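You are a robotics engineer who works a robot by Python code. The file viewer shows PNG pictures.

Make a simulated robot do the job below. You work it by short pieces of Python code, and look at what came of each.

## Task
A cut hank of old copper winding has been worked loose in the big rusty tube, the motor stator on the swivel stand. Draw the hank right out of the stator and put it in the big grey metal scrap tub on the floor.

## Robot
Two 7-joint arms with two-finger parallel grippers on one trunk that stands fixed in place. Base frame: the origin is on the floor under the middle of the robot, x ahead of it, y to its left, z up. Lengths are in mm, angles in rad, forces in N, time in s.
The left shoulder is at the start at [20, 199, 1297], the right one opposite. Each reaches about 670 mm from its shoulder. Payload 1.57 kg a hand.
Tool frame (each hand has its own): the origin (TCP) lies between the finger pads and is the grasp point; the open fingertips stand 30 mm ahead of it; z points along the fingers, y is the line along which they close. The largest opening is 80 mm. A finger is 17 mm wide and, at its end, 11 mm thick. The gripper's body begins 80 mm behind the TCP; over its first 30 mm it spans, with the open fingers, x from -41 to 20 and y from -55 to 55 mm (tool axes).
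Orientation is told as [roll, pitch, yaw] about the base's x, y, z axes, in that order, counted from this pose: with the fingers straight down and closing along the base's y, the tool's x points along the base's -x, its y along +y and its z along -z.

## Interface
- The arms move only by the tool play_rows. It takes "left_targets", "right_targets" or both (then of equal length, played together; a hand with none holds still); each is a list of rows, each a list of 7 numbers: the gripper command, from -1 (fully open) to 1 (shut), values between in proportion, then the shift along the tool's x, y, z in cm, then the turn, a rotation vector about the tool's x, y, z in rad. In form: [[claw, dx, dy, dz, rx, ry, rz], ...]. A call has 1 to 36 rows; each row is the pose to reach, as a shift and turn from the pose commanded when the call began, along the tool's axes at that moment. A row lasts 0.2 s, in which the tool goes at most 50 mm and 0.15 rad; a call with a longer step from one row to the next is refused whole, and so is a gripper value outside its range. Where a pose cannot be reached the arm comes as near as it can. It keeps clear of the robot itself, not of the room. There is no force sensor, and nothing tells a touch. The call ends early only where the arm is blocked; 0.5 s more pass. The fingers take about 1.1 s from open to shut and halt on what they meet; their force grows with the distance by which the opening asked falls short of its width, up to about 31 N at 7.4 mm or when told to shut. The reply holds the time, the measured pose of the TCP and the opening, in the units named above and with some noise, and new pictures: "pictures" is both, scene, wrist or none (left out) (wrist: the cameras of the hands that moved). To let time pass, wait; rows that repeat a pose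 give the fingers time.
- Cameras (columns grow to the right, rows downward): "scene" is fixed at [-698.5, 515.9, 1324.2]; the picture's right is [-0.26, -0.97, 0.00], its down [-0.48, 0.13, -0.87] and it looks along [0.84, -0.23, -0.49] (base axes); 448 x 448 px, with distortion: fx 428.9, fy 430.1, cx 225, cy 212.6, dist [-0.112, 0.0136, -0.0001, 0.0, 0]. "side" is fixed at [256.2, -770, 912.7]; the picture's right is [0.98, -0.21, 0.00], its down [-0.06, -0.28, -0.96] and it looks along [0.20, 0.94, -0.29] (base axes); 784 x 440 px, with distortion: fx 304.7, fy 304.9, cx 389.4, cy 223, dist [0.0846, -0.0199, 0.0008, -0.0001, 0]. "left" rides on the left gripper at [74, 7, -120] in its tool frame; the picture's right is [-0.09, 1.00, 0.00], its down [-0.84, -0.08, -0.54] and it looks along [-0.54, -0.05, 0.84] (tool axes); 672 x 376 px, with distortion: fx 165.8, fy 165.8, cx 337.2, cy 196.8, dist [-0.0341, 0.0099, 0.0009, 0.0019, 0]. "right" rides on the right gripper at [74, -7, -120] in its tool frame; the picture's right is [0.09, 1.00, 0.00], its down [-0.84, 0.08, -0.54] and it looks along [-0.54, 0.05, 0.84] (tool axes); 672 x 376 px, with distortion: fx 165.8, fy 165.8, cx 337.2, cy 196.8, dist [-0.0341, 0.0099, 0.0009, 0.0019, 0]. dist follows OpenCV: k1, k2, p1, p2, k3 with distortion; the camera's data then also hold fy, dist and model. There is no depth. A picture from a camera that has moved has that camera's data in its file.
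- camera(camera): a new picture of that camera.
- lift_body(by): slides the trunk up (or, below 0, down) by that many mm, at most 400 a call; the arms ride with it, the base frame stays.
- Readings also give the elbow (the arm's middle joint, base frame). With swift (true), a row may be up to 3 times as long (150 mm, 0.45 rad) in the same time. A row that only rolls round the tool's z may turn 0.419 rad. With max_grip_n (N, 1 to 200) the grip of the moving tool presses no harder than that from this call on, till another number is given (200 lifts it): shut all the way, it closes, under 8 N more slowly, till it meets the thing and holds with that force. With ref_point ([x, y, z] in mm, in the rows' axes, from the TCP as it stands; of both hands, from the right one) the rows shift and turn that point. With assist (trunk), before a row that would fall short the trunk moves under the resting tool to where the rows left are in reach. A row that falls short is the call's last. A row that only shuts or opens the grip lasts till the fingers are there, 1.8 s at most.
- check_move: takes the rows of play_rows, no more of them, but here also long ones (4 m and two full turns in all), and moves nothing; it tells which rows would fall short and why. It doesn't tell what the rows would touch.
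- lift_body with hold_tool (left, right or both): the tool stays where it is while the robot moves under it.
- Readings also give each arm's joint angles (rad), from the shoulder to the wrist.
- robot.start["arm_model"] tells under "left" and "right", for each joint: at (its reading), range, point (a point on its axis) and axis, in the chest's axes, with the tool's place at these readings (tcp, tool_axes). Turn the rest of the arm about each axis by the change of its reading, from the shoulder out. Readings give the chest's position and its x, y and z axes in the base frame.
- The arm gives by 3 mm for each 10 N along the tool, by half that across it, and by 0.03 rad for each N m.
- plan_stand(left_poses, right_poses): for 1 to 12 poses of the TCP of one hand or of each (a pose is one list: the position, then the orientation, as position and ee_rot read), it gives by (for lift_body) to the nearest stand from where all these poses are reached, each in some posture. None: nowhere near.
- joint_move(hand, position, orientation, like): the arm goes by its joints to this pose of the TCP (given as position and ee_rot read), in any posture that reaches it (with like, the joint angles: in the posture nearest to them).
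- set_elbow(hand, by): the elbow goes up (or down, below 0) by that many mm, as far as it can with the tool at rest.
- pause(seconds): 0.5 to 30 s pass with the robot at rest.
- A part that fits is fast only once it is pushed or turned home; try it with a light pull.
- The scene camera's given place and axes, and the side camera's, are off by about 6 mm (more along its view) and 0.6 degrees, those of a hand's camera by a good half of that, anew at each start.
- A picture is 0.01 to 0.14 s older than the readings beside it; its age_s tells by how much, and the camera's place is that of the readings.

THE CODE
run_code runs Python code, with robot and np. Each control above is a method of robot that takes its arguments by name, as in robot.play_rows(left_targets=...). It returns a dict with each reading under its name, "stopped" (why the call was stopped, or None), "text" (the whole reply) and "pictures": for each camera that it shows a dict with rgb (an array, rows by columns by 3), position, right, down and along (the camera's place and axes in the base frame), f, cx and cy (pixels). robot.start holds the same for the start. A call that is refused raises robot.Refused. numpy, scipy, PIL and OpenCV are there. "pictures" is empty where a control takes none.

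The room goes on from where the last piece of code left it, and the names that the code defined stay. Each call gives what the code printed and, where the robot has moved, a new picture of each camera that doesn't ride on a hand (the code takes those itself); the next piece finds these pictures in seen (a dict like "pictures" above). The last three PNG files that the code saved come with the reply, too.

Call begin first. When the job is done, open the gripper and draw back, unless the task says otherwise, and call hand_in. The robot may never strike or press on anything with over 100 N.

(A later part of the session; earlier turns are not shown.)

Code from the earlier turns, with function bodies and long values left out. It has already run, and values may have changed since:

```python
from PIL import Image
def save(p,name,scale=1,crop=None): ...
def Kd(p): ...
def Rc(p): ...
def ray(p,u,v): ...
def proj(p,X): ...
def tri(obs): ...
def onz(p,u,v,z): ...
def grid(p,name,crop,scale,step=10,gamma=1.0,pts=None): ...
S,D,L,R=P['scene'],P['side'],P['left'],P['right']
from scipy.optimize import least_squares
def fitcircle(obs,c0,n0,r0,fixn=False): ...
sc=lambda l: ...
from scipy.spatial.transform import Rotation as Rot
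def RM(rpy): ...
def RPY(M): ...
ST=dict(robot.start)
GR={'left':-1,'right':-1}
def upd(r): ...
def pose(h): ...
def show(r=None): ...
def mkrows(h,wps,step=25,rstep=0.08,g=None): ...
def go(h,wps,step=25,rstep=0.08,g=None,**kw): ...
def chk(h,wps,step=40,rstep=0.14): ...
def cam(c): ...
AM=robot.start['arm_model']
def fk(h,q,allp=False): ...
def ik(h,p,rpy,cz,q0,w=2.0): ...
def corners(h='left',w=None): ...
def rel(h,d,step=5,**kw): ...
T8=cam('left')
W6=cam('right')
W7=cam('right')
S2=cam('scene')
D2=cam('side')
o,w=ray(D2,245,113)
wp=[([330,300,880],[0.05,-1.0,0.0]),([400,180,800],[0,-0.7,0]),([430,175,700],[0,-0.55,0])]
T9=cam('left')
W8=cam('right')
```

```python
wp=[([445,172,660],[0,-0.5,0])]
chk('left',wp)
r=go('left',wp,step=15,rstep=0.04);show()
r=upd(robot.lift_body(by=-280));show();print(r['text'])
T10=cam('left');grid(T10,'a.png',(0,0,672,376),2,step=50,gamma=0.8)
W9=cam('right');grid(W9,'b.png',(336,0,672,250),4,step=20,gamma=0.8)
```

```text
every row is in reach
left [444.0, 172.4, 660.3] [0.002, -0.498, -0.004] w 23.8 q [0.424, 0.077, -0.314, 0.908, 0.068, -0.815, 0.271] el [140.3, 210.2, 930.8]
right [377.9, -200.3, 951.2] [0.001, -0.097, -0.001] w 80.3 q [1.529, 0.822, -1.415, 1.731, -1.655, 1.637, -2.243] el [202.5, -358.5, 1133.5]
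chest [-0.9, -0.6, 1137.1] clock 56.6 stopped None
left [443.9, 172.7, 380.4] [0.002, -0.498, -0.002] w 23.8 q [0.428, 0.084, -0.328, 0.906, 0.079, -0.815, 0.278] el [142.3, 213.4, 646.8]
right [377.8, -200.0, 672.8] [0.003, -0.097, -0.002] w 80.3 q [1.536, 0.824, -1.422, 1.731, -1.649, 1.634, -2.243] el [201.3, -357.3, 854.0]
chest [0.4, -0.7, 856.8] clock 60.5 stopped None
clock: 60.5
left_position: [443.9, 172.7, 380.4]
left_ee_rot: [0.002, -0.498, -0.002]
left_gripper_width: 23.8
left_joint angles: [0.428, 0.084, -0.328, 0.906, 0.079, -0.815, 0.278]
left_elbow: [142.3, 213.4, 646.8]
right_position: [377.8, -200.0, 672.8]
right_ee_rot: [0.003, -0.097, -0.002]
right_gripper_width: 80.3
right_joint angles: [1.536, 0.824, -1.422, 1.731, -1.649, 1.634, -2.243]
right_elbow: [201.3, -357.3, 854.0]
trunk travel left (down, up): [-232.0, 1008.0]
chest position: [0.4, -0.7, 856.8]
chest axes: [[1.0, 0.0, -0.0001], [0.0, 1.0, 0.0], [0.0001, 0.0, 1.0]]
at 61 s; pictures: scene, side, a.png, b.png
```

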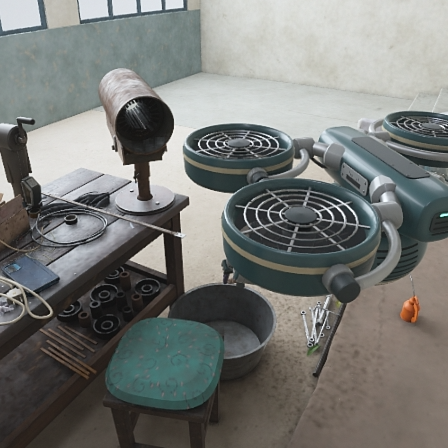

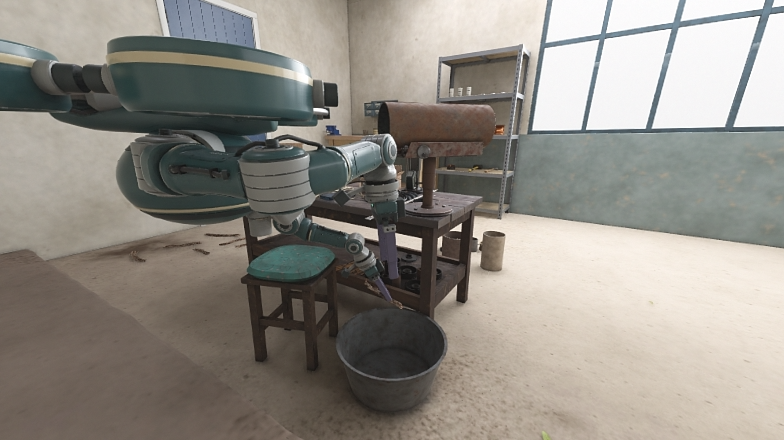

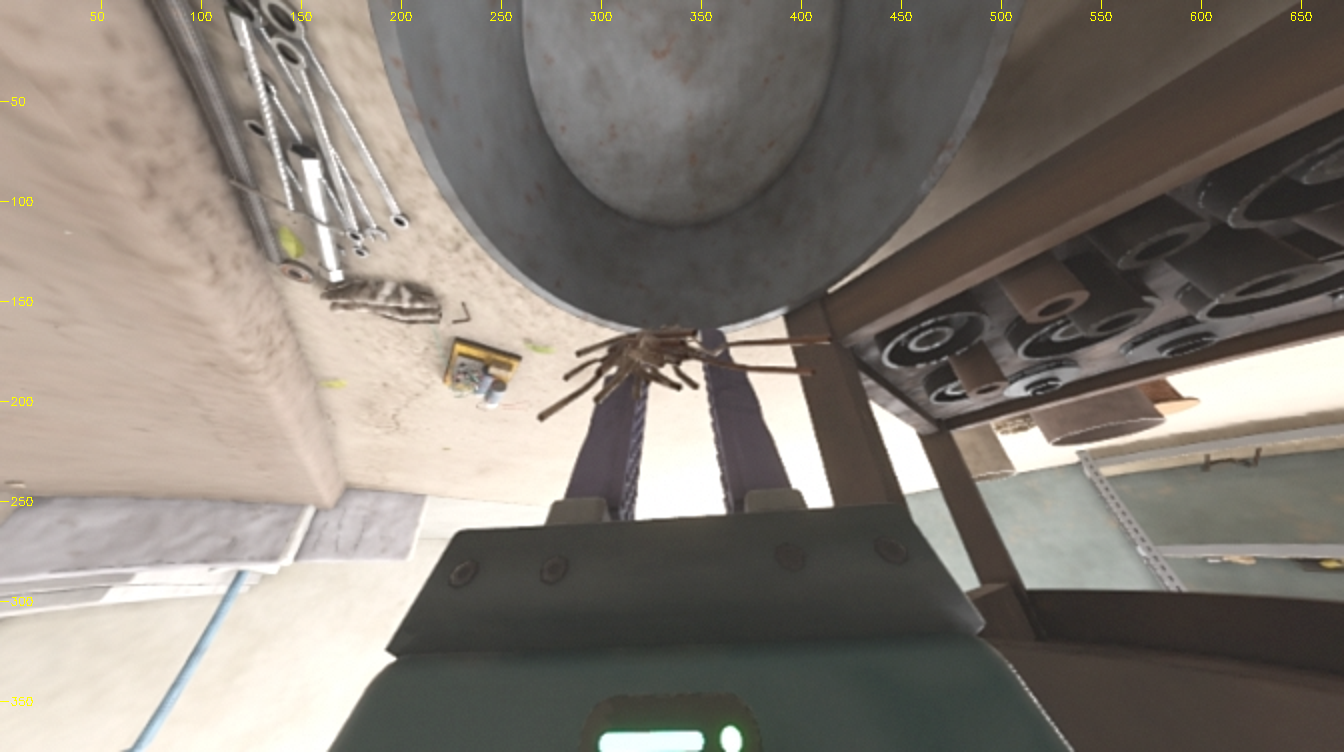

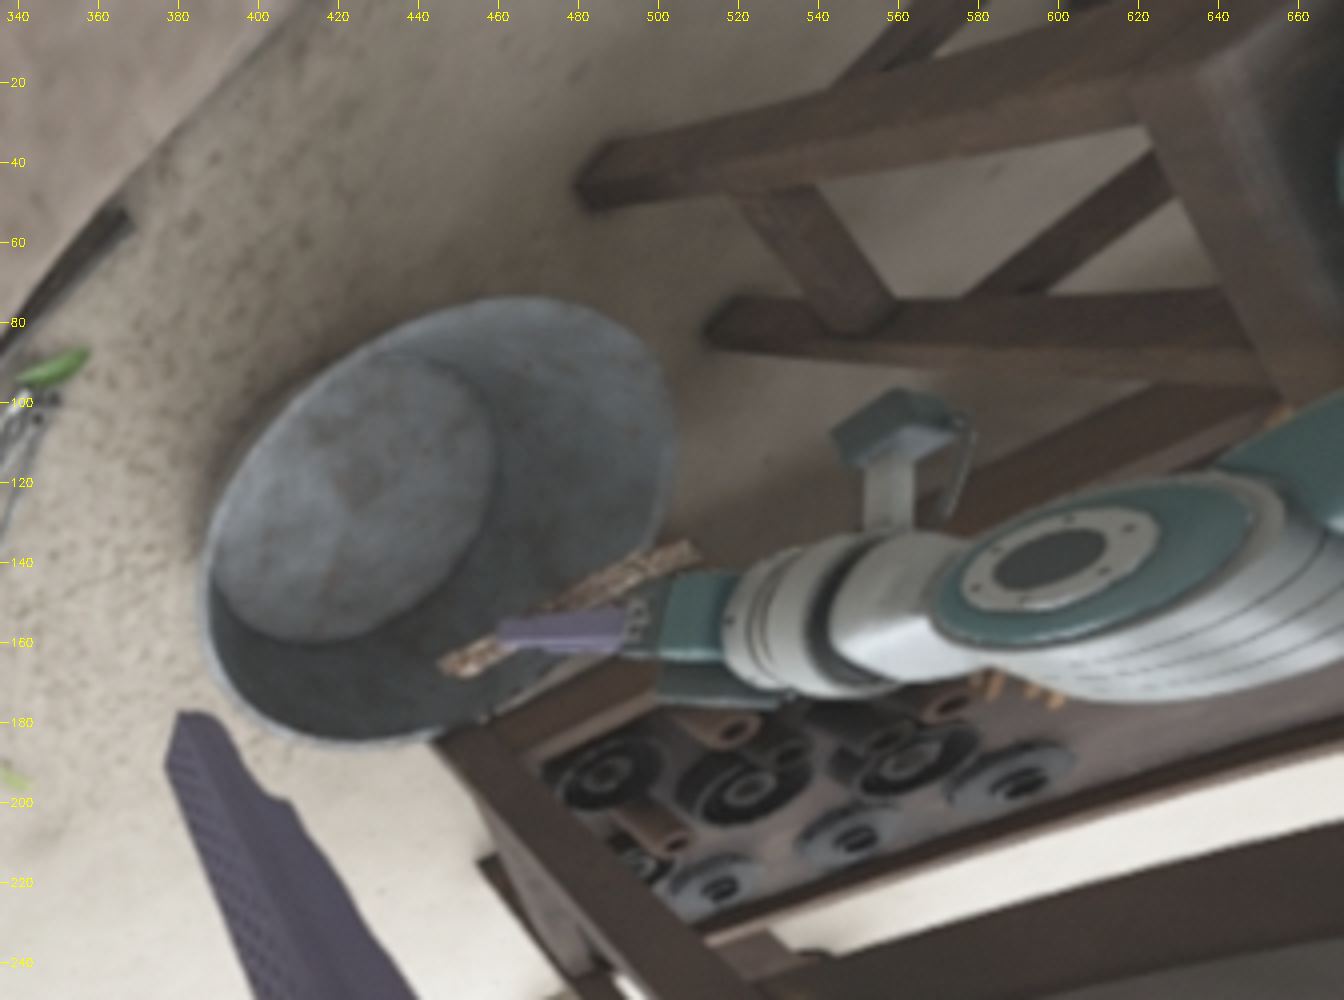

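```python
tub2=[(T10,[(185,10),(198,60),(225,115),(275,153),(385,158),(430,133),(475,78),(503,20)]),
(W9,[(385.5,150),(390,125),(410,98),(440,79),(465,73.5),(490,80),(505,105),(502,130),(435,185),(410,184),(392,172)]),
(W8,[(374,125),(385,95),(425,72),(450,82),(457.5,105),(448,135),(405,159),(383,149)]),
(T9,[(262,5),(290,38),(325,52),(360,43)])]
(ct,n,rt),e=fitcircle(tub2,[470,190,175],[0,0,1],200,fixn=True);print(ct,rt,e)
bot=[(T10,[(261,10),(270,65),(300,103),(335,112),(380,100),(408,65),(419,15)]),(W9,[(389,143),(400,157),(420,159),(445,146),(459,118),(452,95),(437,88)])]
(cb,n,rb),e=fitcircle(bot,[470,190,10],[0,0,1],150,fixn=True);print(cb,rb,e)
print('stool frame corner',tri([(L,617/2,152/2),(R,803/2,160/2),(W8,502,48)]))
print('leg foot',tri([(W8,442,51),(W9,480,47),(R,762/2,157/2)]))
for z in [400,420,440]:
    print(z,[np.round(onz(L,u/2,v/2,z)) for u,v in [(640,0),(622,60),(616,110),(617,152),(640,165),(680,186)]])
    print(z,[np.round(onz(R,u/2,v/2,z)) for u,v in [(860,30),(830,72),(808,112),(803,160),(825,190)]])
```

```text
[468.37 191.53 180.4 ] 201.96533680046736 [2.1 0.6 4.  0.7 2.8 0.4 0.6 0.6 0.1 1.  0.4 0.3 0.2 0.2 1.1 1.9 0.5 0.5
 0.7 0.2 0.1 0.4 0.6 0.5 1.  0.8 0.6 0.4 0.5 1.3 0.4]
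[472.77 193.78   8.17] 156.99340575107334 [0.2 1.4 0.7 3.  0.8 1.7 0.4 0.4 0.2 0.2 0.4 0.5 0.7 0.4]
stool frame corner (array([196.8 , 278.62, 410.76]), [13.6, 16.5, 7.9])
leg foot (array([180.53, 287.53,   1.89]), [4.1, 3.3, 0.8])
400 [array([-11., 343., 400.]), array([ 56., 303., 400.]), array([121., 280., 400.]), array([184., 271., 400.]), array([209., 312., 400.]), array([251., 387., 400.])]
400 [array([ -1., 341., 400.]), array([ 61., 305., 400.]), array([125., 281., 400.]), array([207., 295., 400.]), array([257., 362., 400.])]
420 [array([ -5., 344., 420.]), array([ 60., 304., 420.]), array([124., 283., 420.]), array([185., 274., 420.]), array([210., 314., 420.]), array([251., 387., 420.])]
420 [array([  5., 334., 420.]), array([ 65., 299., 420.]), array([128., 275., 420.]), array([208., 289., 420.]), array([258., 354., 420.])]
440 [array([  2., 345., 440.]), array([ 65., 306., 440.]), array([127., 285., 440.]), array([187., 277., 440.]), array([211., 315., 440.]), array([251., 386., 440.])]
440 [array([ 11., 326., 440.]), array([ 70., 292., 440.]), array([132., 269., 440.]), array([210., 282., 440.]), array([258., 346., 440.])]
at 61 s; pictures: none, as the robot has not moved
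```

```python
cz=ST['chest position'][2];tp=[450,172,cz-490];to=[0,-0.5,0.0]
q0=np.array(ST['left_joint angles']);rg=np.array(AM['left']['range'])
def f(q,ey):
    t,N,pts=fk('left',q,True)
    return np.r_[t+[0,0,cz]-tp,200*Rot.from_matrix(RM(to).T@N).as_rotvec(),0.3*(pts[3][1]-ey),0.5*(q-q0)]
for ey in [185,170,155]:
    s=least_squares(f,q0,args=(ey,),bounds=(rg[:,0]+.05,rg[:,1]-.05));print(ey,s.x,np.linalg.norm(s.fun[:6]),fk('left',s.x,True)[2][3])
    if ey==170: ql=s.x
try:
    r=upd(robot.joint_move(hand='left',position=[float(v) for v in tp],orientation=to,like=[float(v) for v in ql]));show()
except robot.Refused as e: print('refused',e)
T11=cam('left');grid(T11,'a.png',(255,115,425,255),5,gamma=0.7)
```

```text
185 [ 0.49 -0.06 -0.02  0.7  -0.09 -0.69  0.09] 0.0022335471444596446 [ 154.61  185.03 -199.03]
170 [ 0.5  -0.15  0.24  0.7  -0.23 -0.67 -0.07] 0.005283651577247867 [ 155.36  170.05 -196.91]
155 [ 0.53 -0.24  0.54  0.7  -0.38 -0.64 -0.24] 0.012399226550412827 [ 159.36  155.09 -191.28]
left [450.2, 172.4, 365.7] [-0.002, -0.5, -0.002] w 23.8 q [0.496, -0.145, 0.239, 0.696, -0.223, -0.67, -0.066] el [156.2, 167.6, 661.7]
right [376.7, -201.1, 671.2] [0.001, -0.097, -0.001] w 80.3 q [1.531, 0.824, -1.426, 1.731, -1.653, 1.628, -2.243] el [203.4, -358.8, 854.1]
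chest [0.7, -0.4, 857.9] clock 62.0 stopped None
at 62 s; pictures: scene, side, a.png
```

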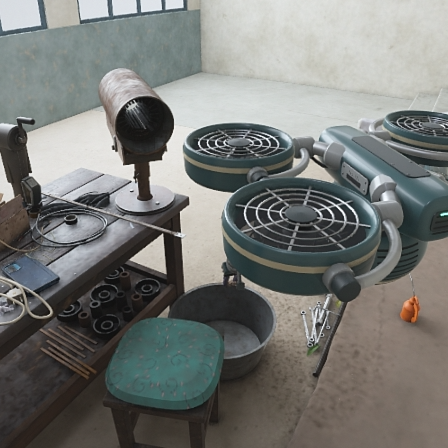

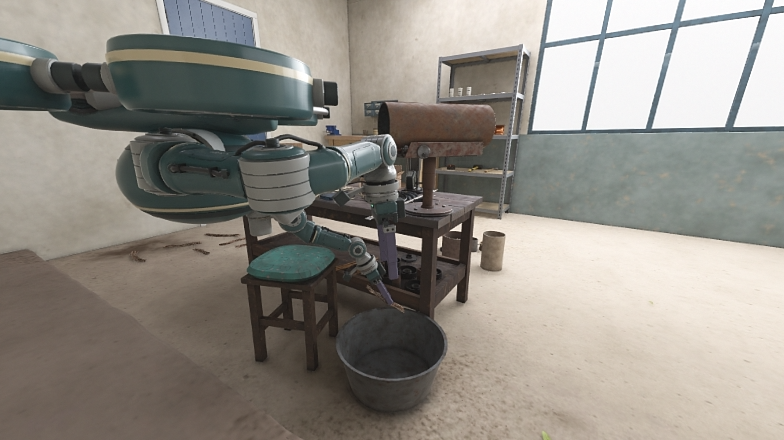

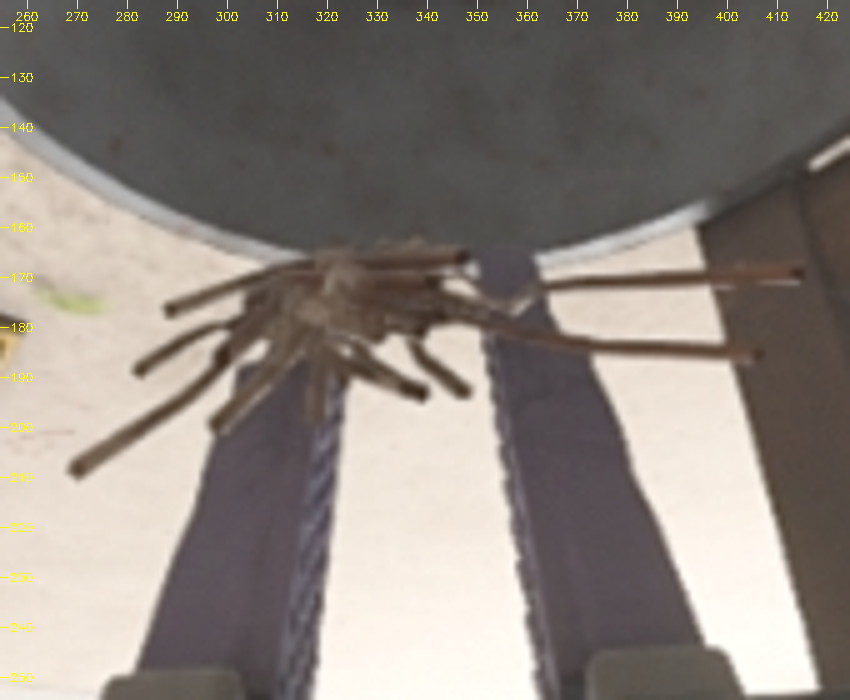

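```python
r=upd(robot.lift_body(by=-130));show()
W10=cam('right');grid(W10,'a.png',(336,0,672,250),4,step=20,gamma=0.8)
D3=cam('side');grid(D3,'b.png',(230,200,470,420),5,step=20,gamma=0.8)
```

```text
left [449.4, 171.9, 236.9] [-0.002, -0.5, 0.0] w 23.8 q [0.496, -0.152, 0.258, 0.703, -0.232, -0.672, -0.079] el [155.5, 169.2, 531.8]
right [377.7, -200.1, 541.6] [0.003, -0.097, -0.001] w 80.3 q [1.532, 0.822, -1.422, 1.73, -1.651, 1.632, -2.243] el [203.4, -355.9, 723.6]
chest [-0.9, 0.2, 728.0] clock 64.2 stopped None
at 64 s; pictures: scene, side, a.png, b.png
```

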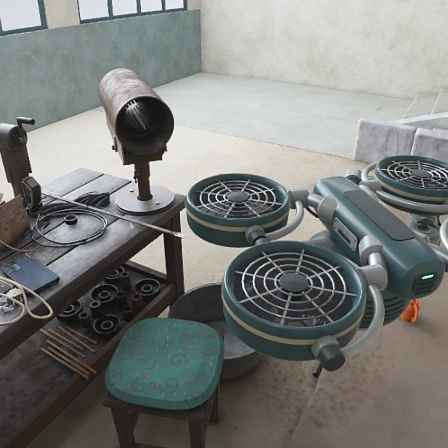

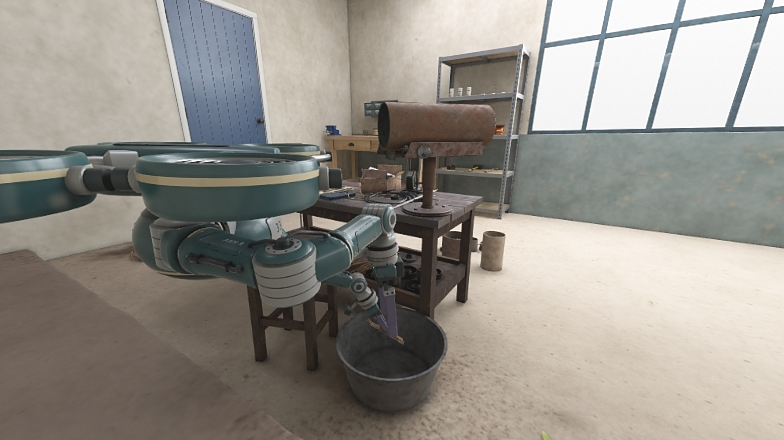

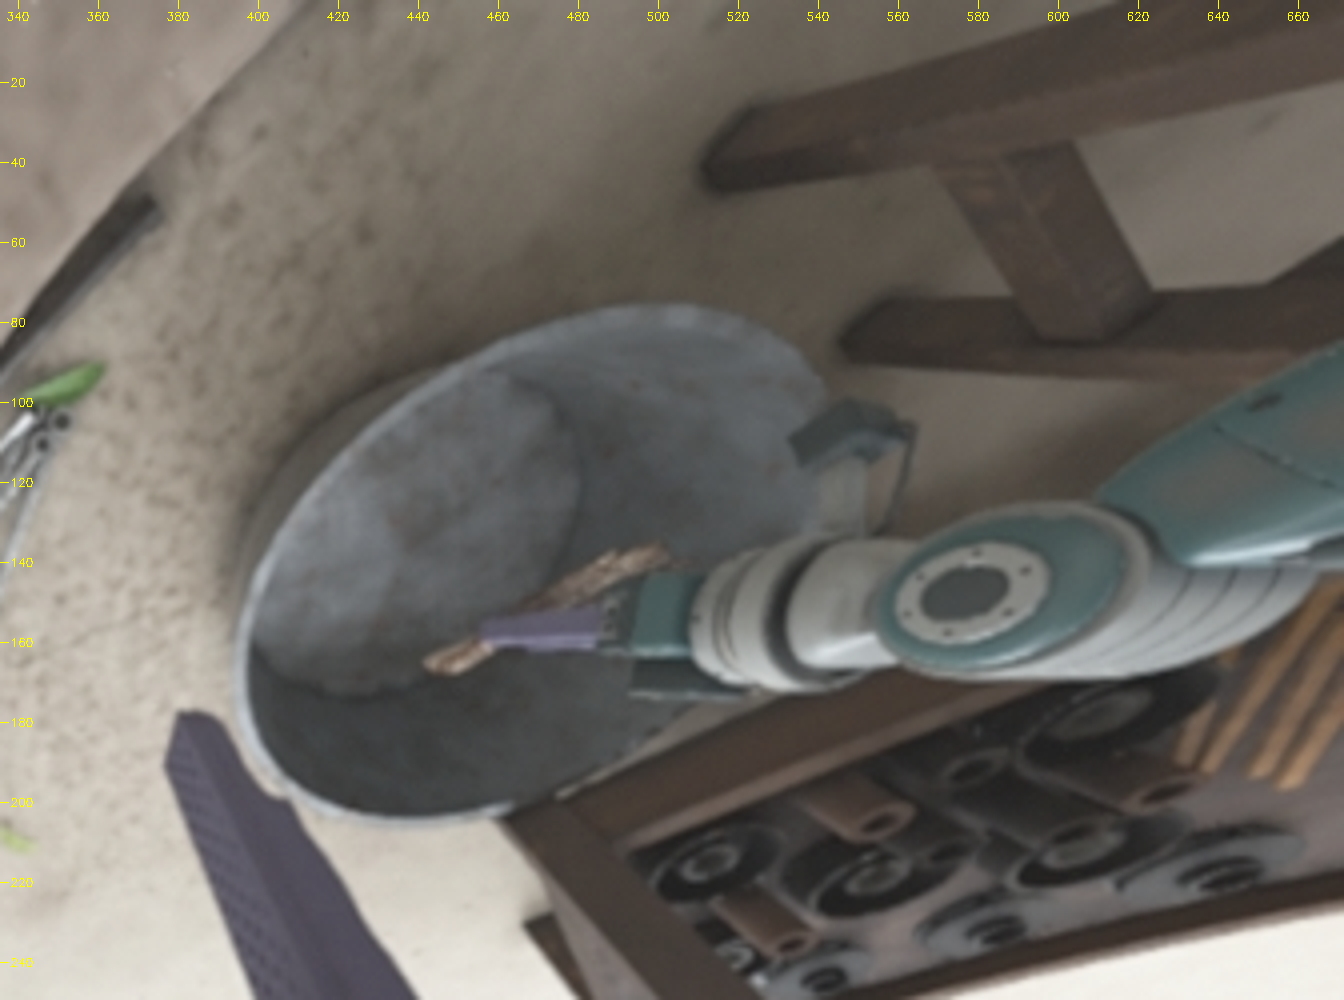

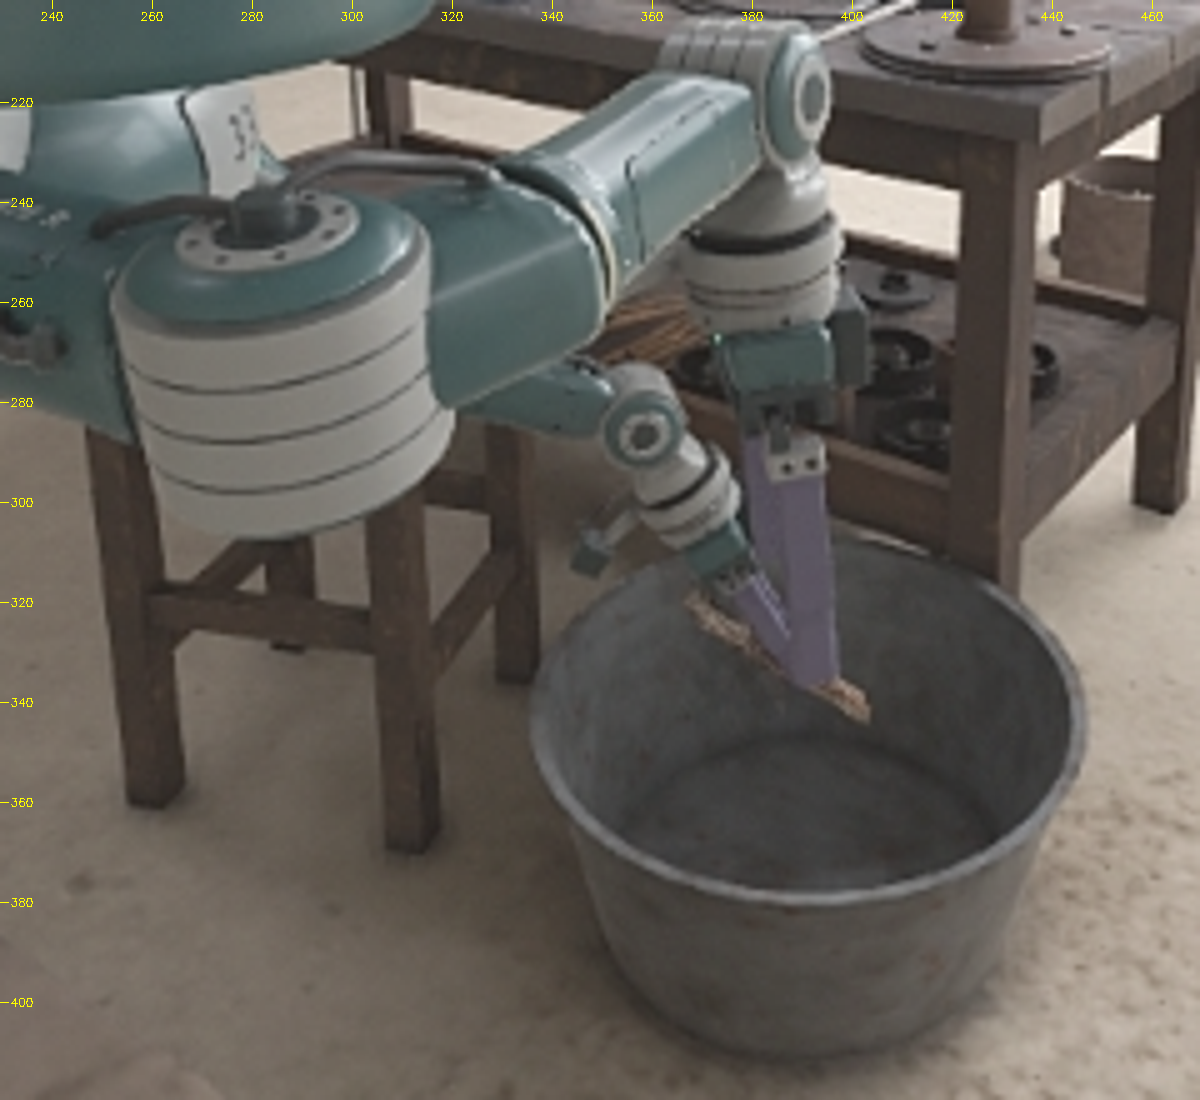

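```python
r=upd(robot.lift_body(by=-98));show()
W11=cam('right');grid(W11,'a.png',(336,0,672,250),4,step=20,gamma=0.8)
D4=cam('side');grid(D4,'b.png',(230,200,470,420),5,step=20,gamma=0.8)
```

```text
left [449.7, 171.7, 138.8] [-0.002, -0.5, 0.0] w 23.8 q [0.494, -0.145, 0.241, 0.696, -0.222, -0.67, -0.068] el [155.9, 171.8, 431.6]
right [378.1, -200.3, 444.0] [0.003, -0.097, -0.001] w 80.3 q [1.532, 0.822, -1.424, 1.73, -1.651, 1.63, -2.243] el [202.5, -356.3, 626.4]
chest [-0.8, -0.3, 629.9] clock 66.0 stopped None
at 66 s; pictures: scene, side, a.png, b.png
```

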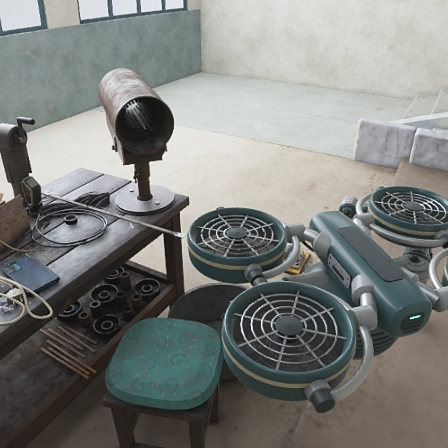

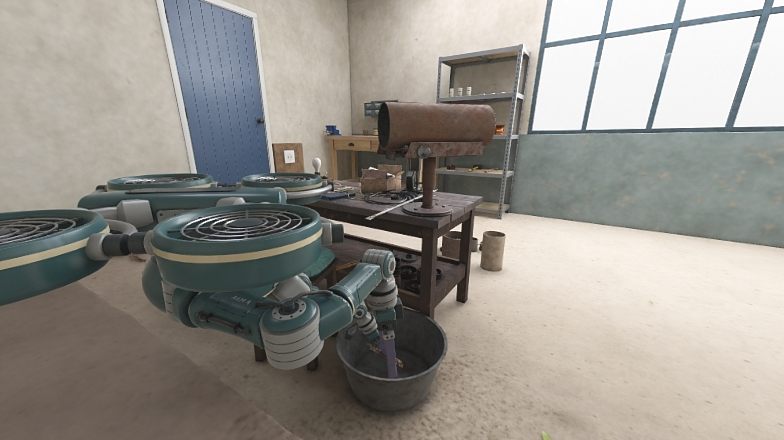

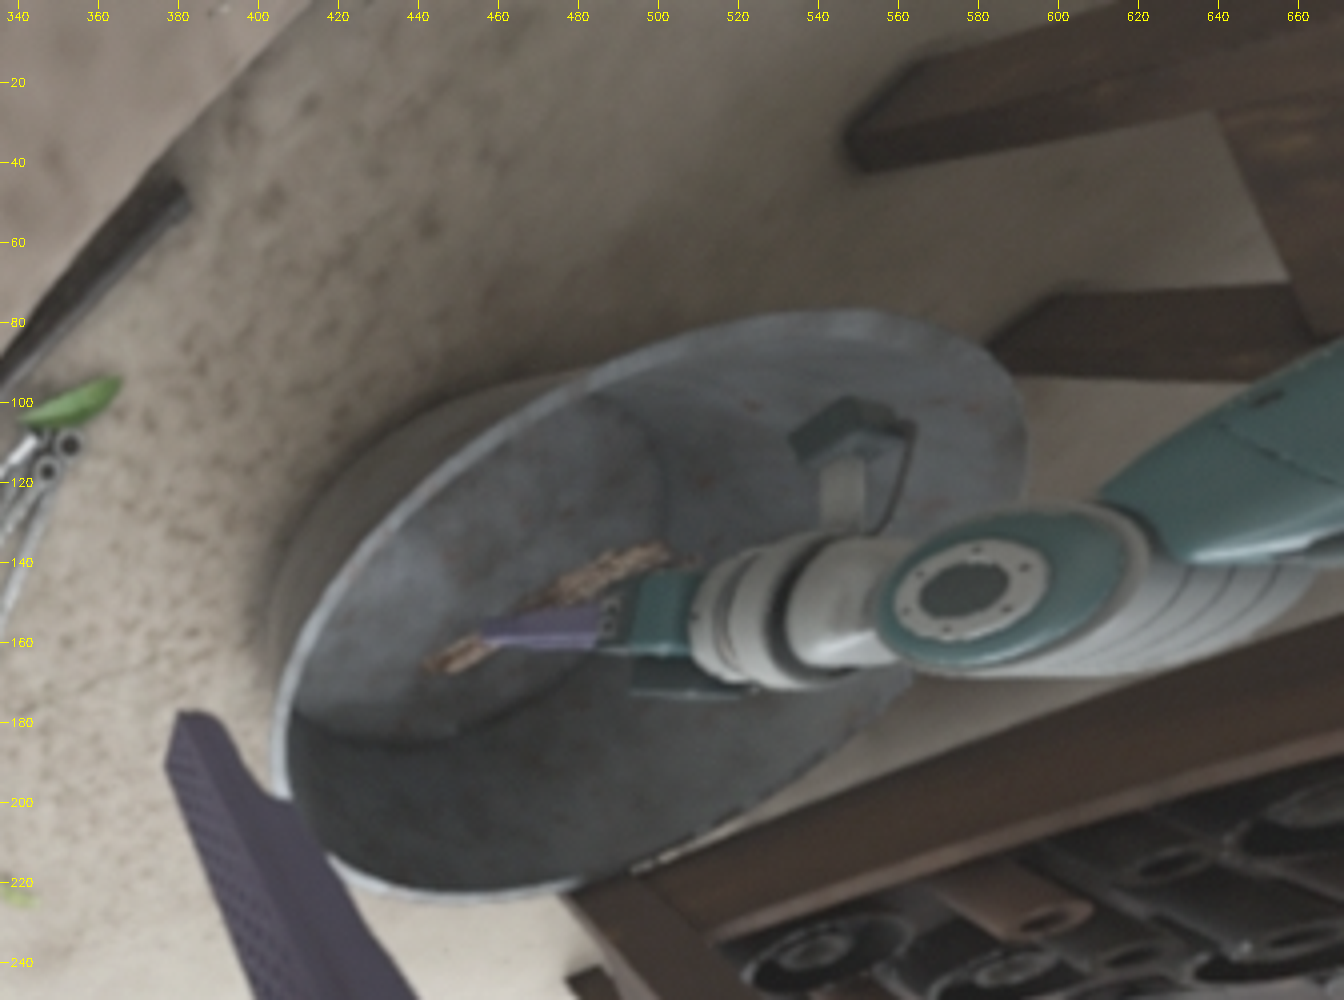

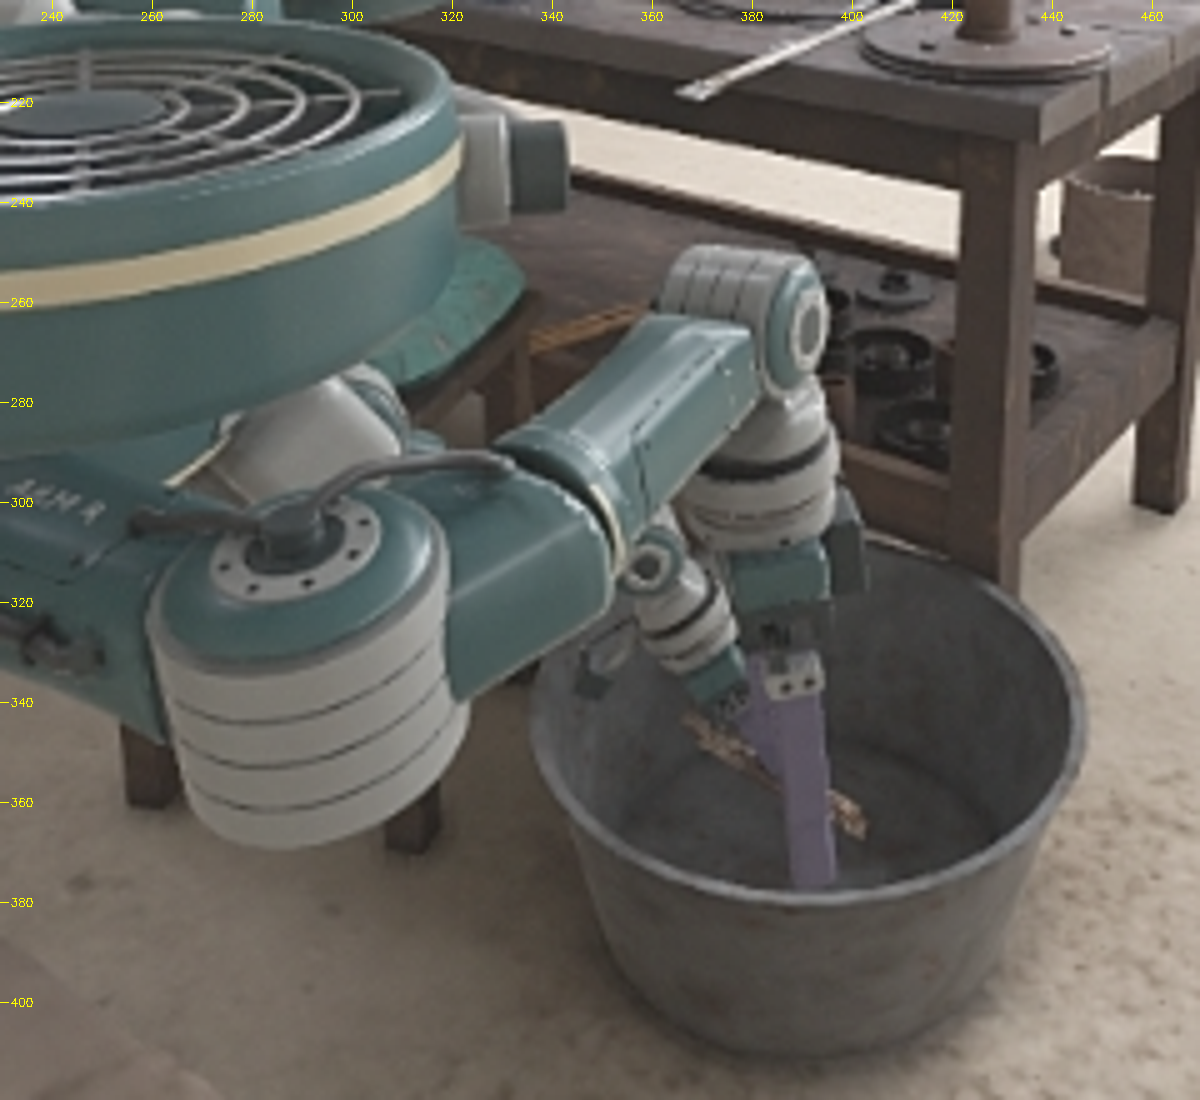

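```python
GR['left']=-1
r=upd(robot.play_rows(left_targets=[[-1,0,0,0,0,0,0]]))
r=upd(robot.pause(seconds=1.5));show()
W12=cam('right');grid(W12,'a.png',(336,0,672,250),4,step=20,gamma=0.8)
T12=cam('left');grid(T12,'b.png',(0,0,672,376),2,step=50,gamma=0.8)
```

```text
left [451.2, 173.5, 139.3] [-0.002, -0.502, 0.001] w 79.9 q [0.499, -0.143, 0.241, 0.686, -0.225, -0.661, -0.065] el [156.3, 170.3, 431.7]
right [378.2, -199.9, 443.0] [0.001, -0.097, -0.001] w 80.3 q [1.532, 0.822, -1.426, 1.73, -1.653, 1.628, -2.243] el [202.5, -356.3, 626.4]
chest [-0.8, -0.2, 629.8] clock 68.9 stopped None
at 69 s; pictures: scene, side, a.png, b.png
```

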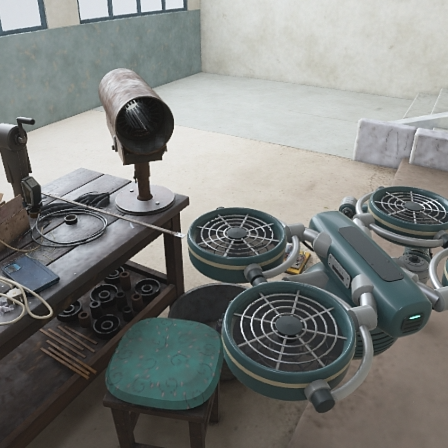

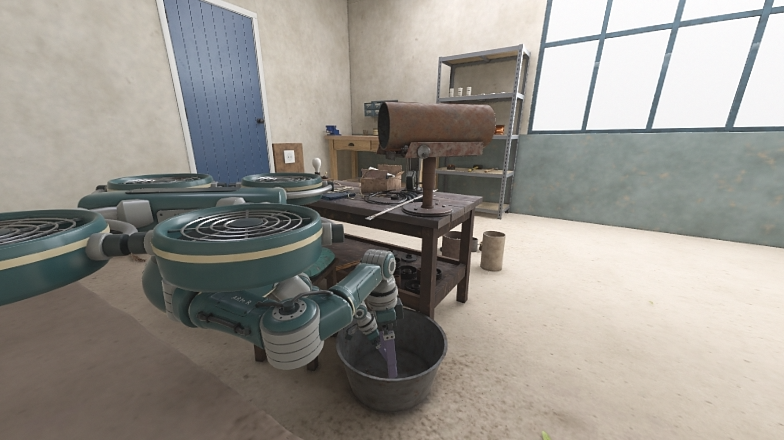

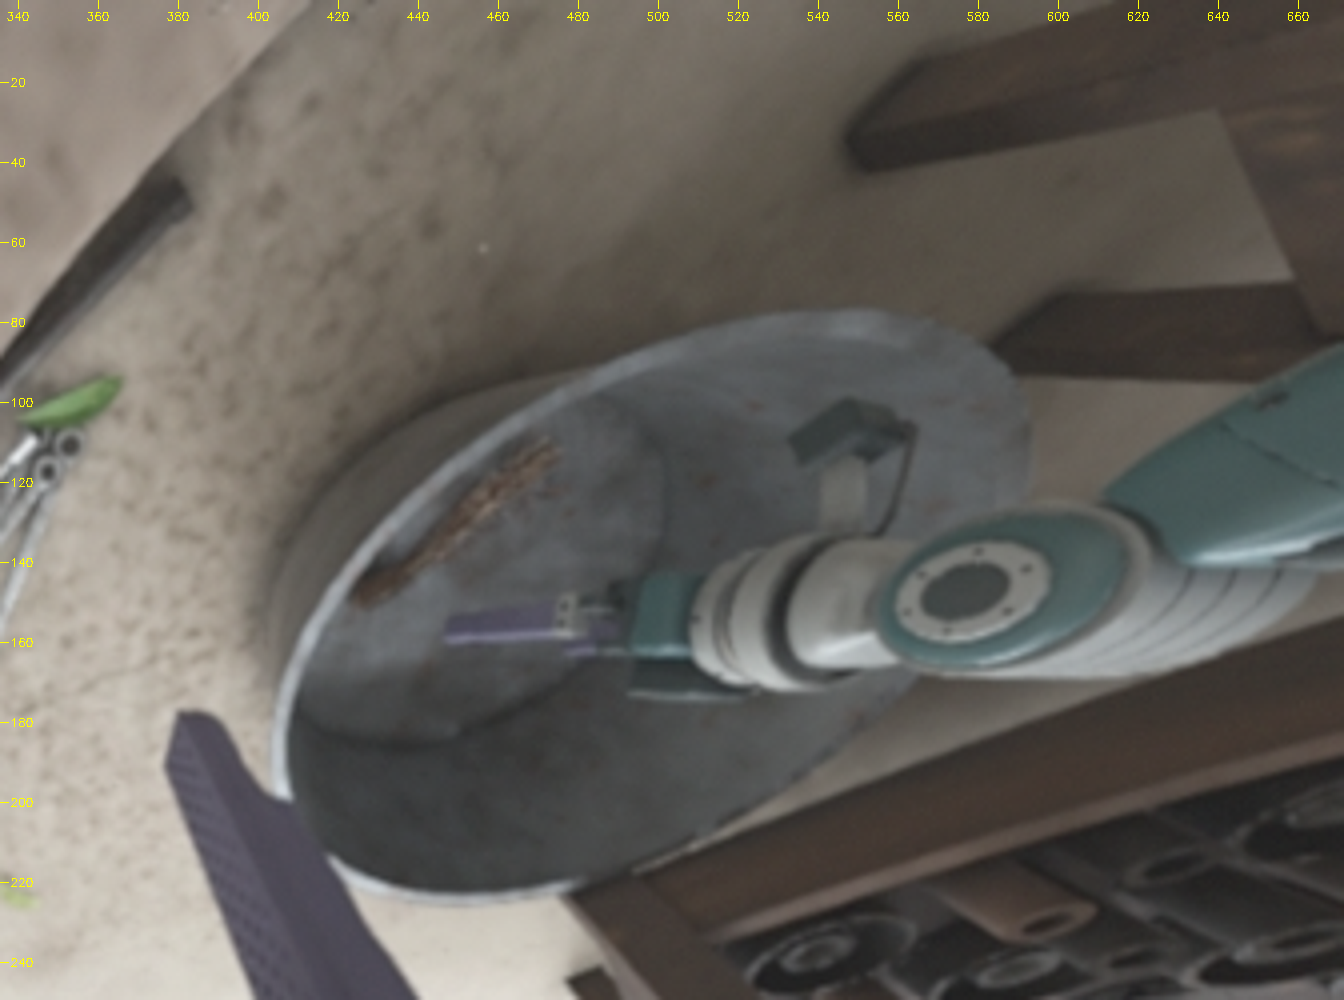

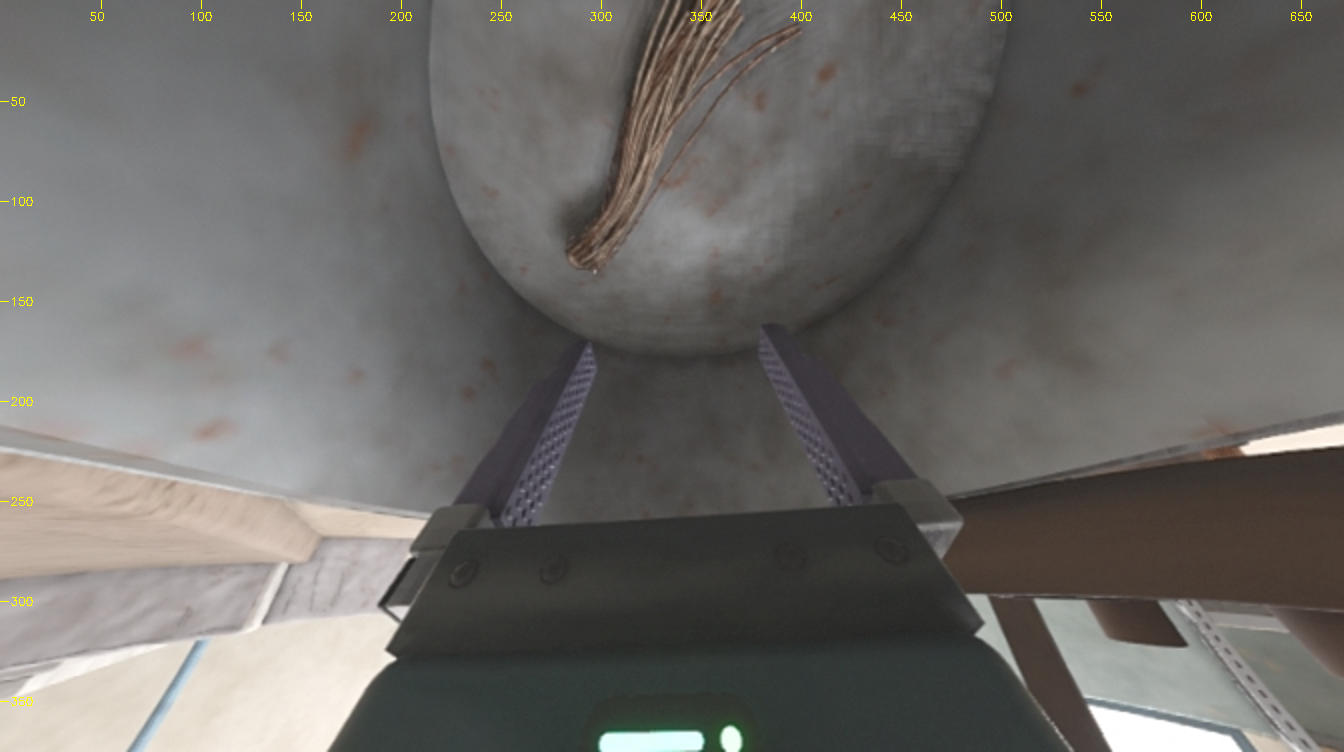

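```python
r=upd(robot.lift_body(by=350))
r=upd(robot.lift_body(by=315));show()
r=upd(robot.pause(seconds=1.0))
S5=cam('scene');D5=cam('side');T13=cam('left');W13=cam('right')
Image.fromarray(np.hstack([S['rgb'],S5['rgb']]).astype(np.uint8)).resize((1792,896),Image.LANCZOS).save('a.png')
Image.fromarray(np.hstack([D['rgb'][80:430,210:530],D5['rgb'][80:430,210:530]]).astype(np.uint8)).resize((1600,875),Image.LANCZOS).save('b.png')
grid(W13,'c.png',(300,40,520,200),5,step=20,gamma=0.7)
```

```text
left [449.8, 172.2, 802.4] [-0.002, -0.502, 0.001] w 79.9 q [0.49, -0.15, 0.25, 0.716, -0.227, -0.679, -0.077] el [155.0, 172.9, 1095.0]
right [378.3, -200.1, 1107.8] [0.001, -0.097, -0.002] w 80.3 q [1.536, 0.822, -1.424, 1.728, -1.649, 1.634, -2.243] el [203.7, -355.9, 1290.5]
chest [0.3, -0.3, 1293.4] clock 78.2 stopped None
at 79 s; pictures: scene, side, a.png, b.png, c.png
```

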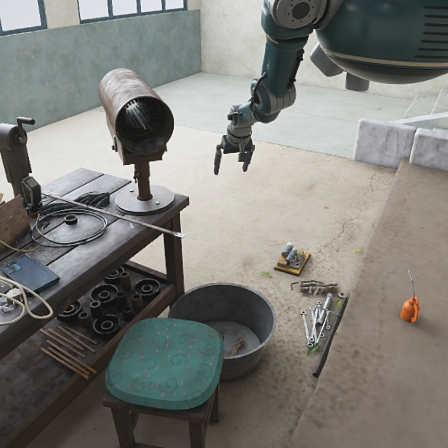

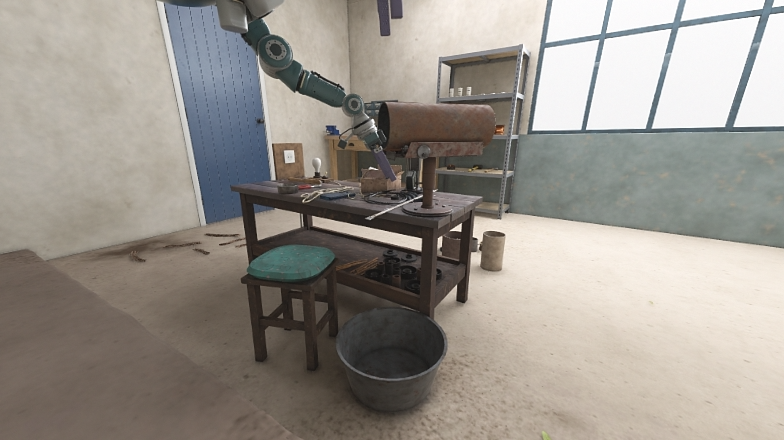

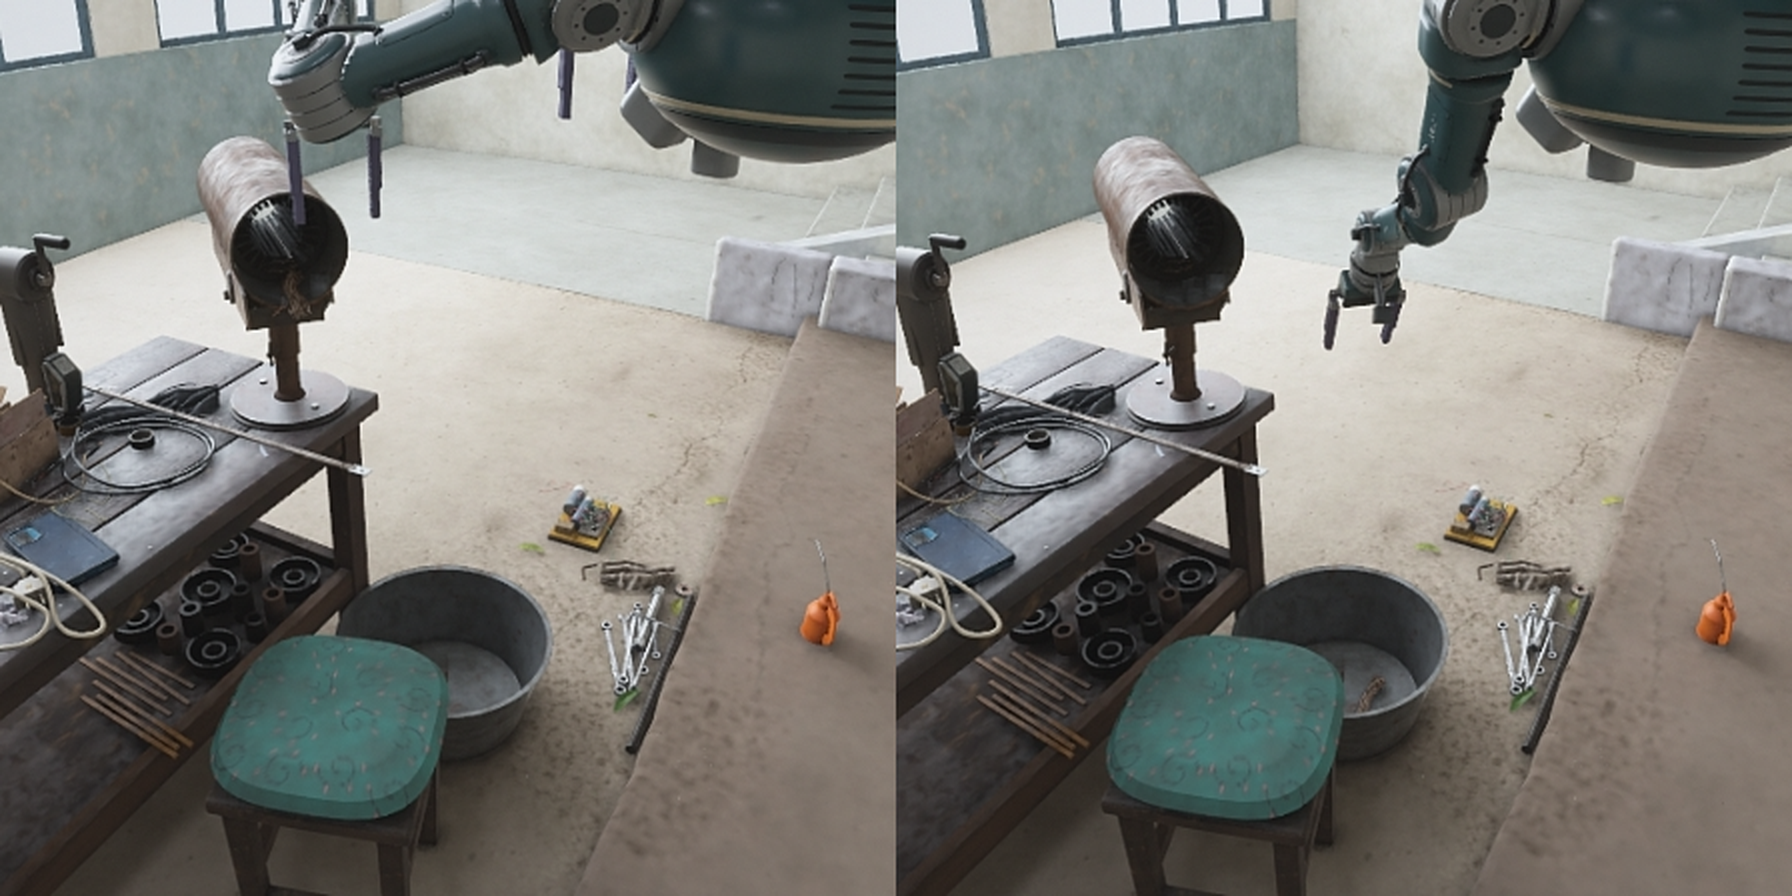

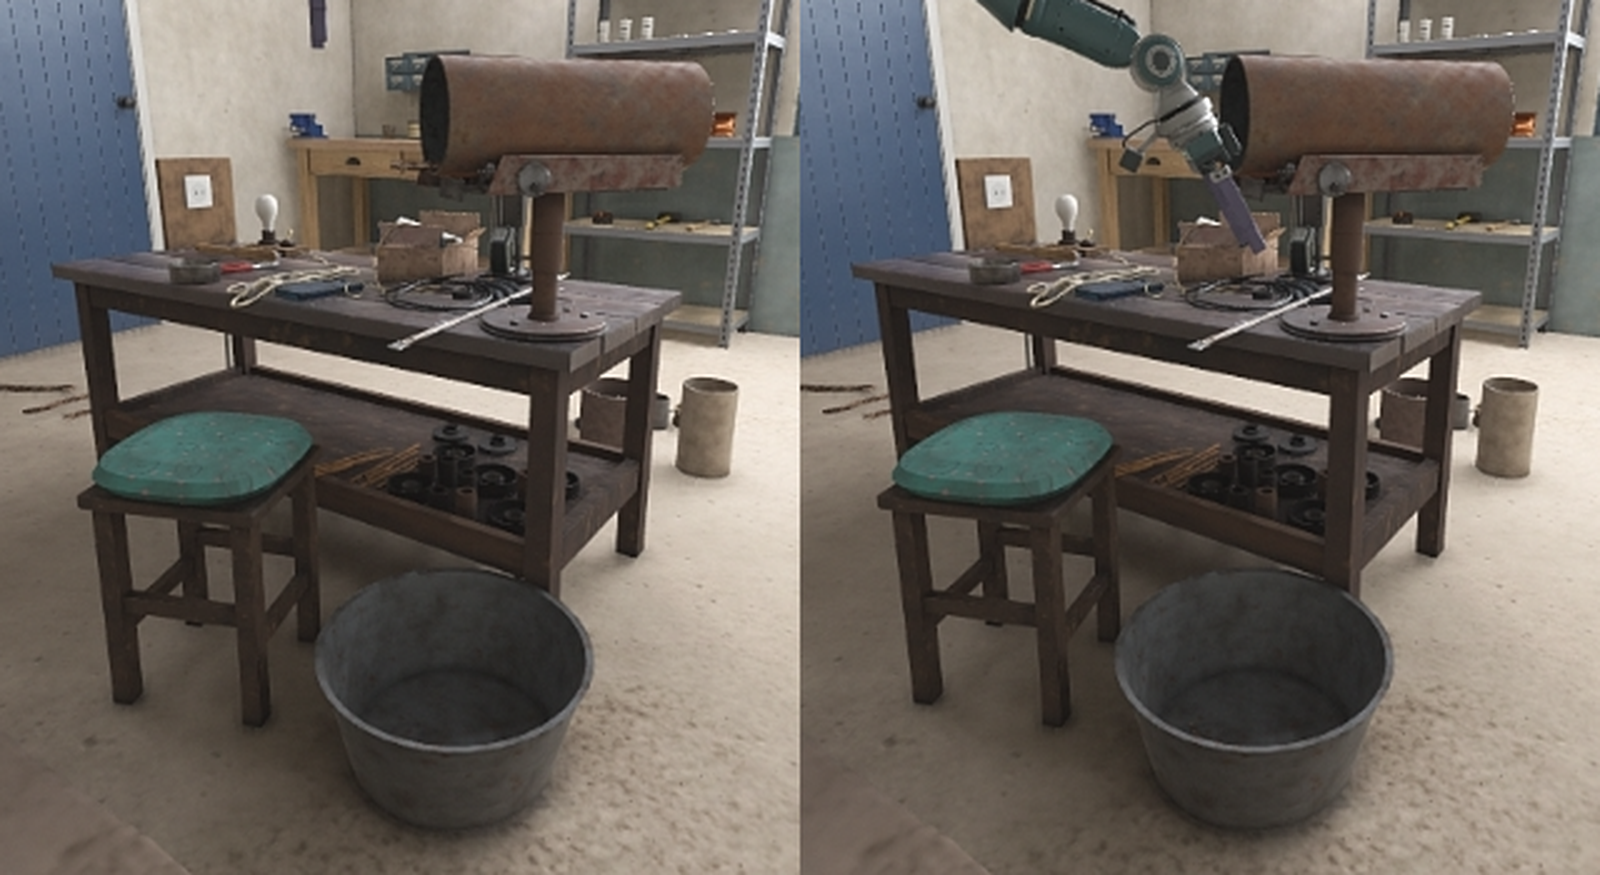

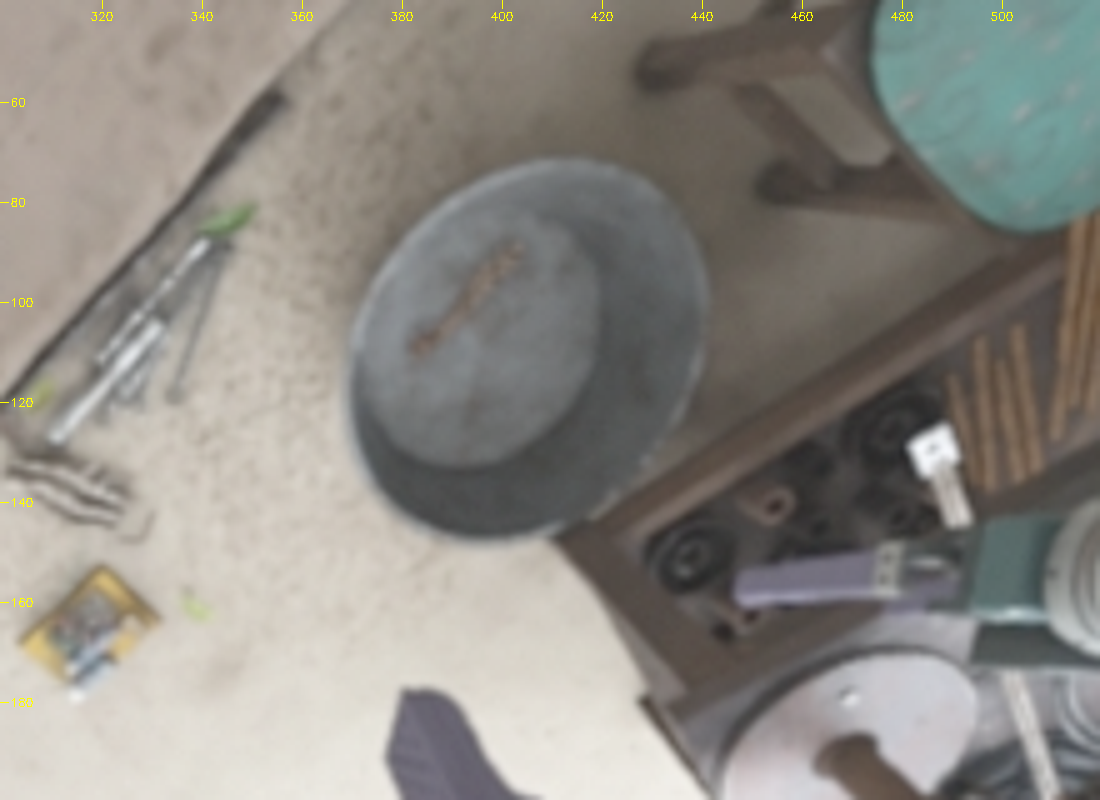

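Request:
hand_in()

```text
Handed in.
```

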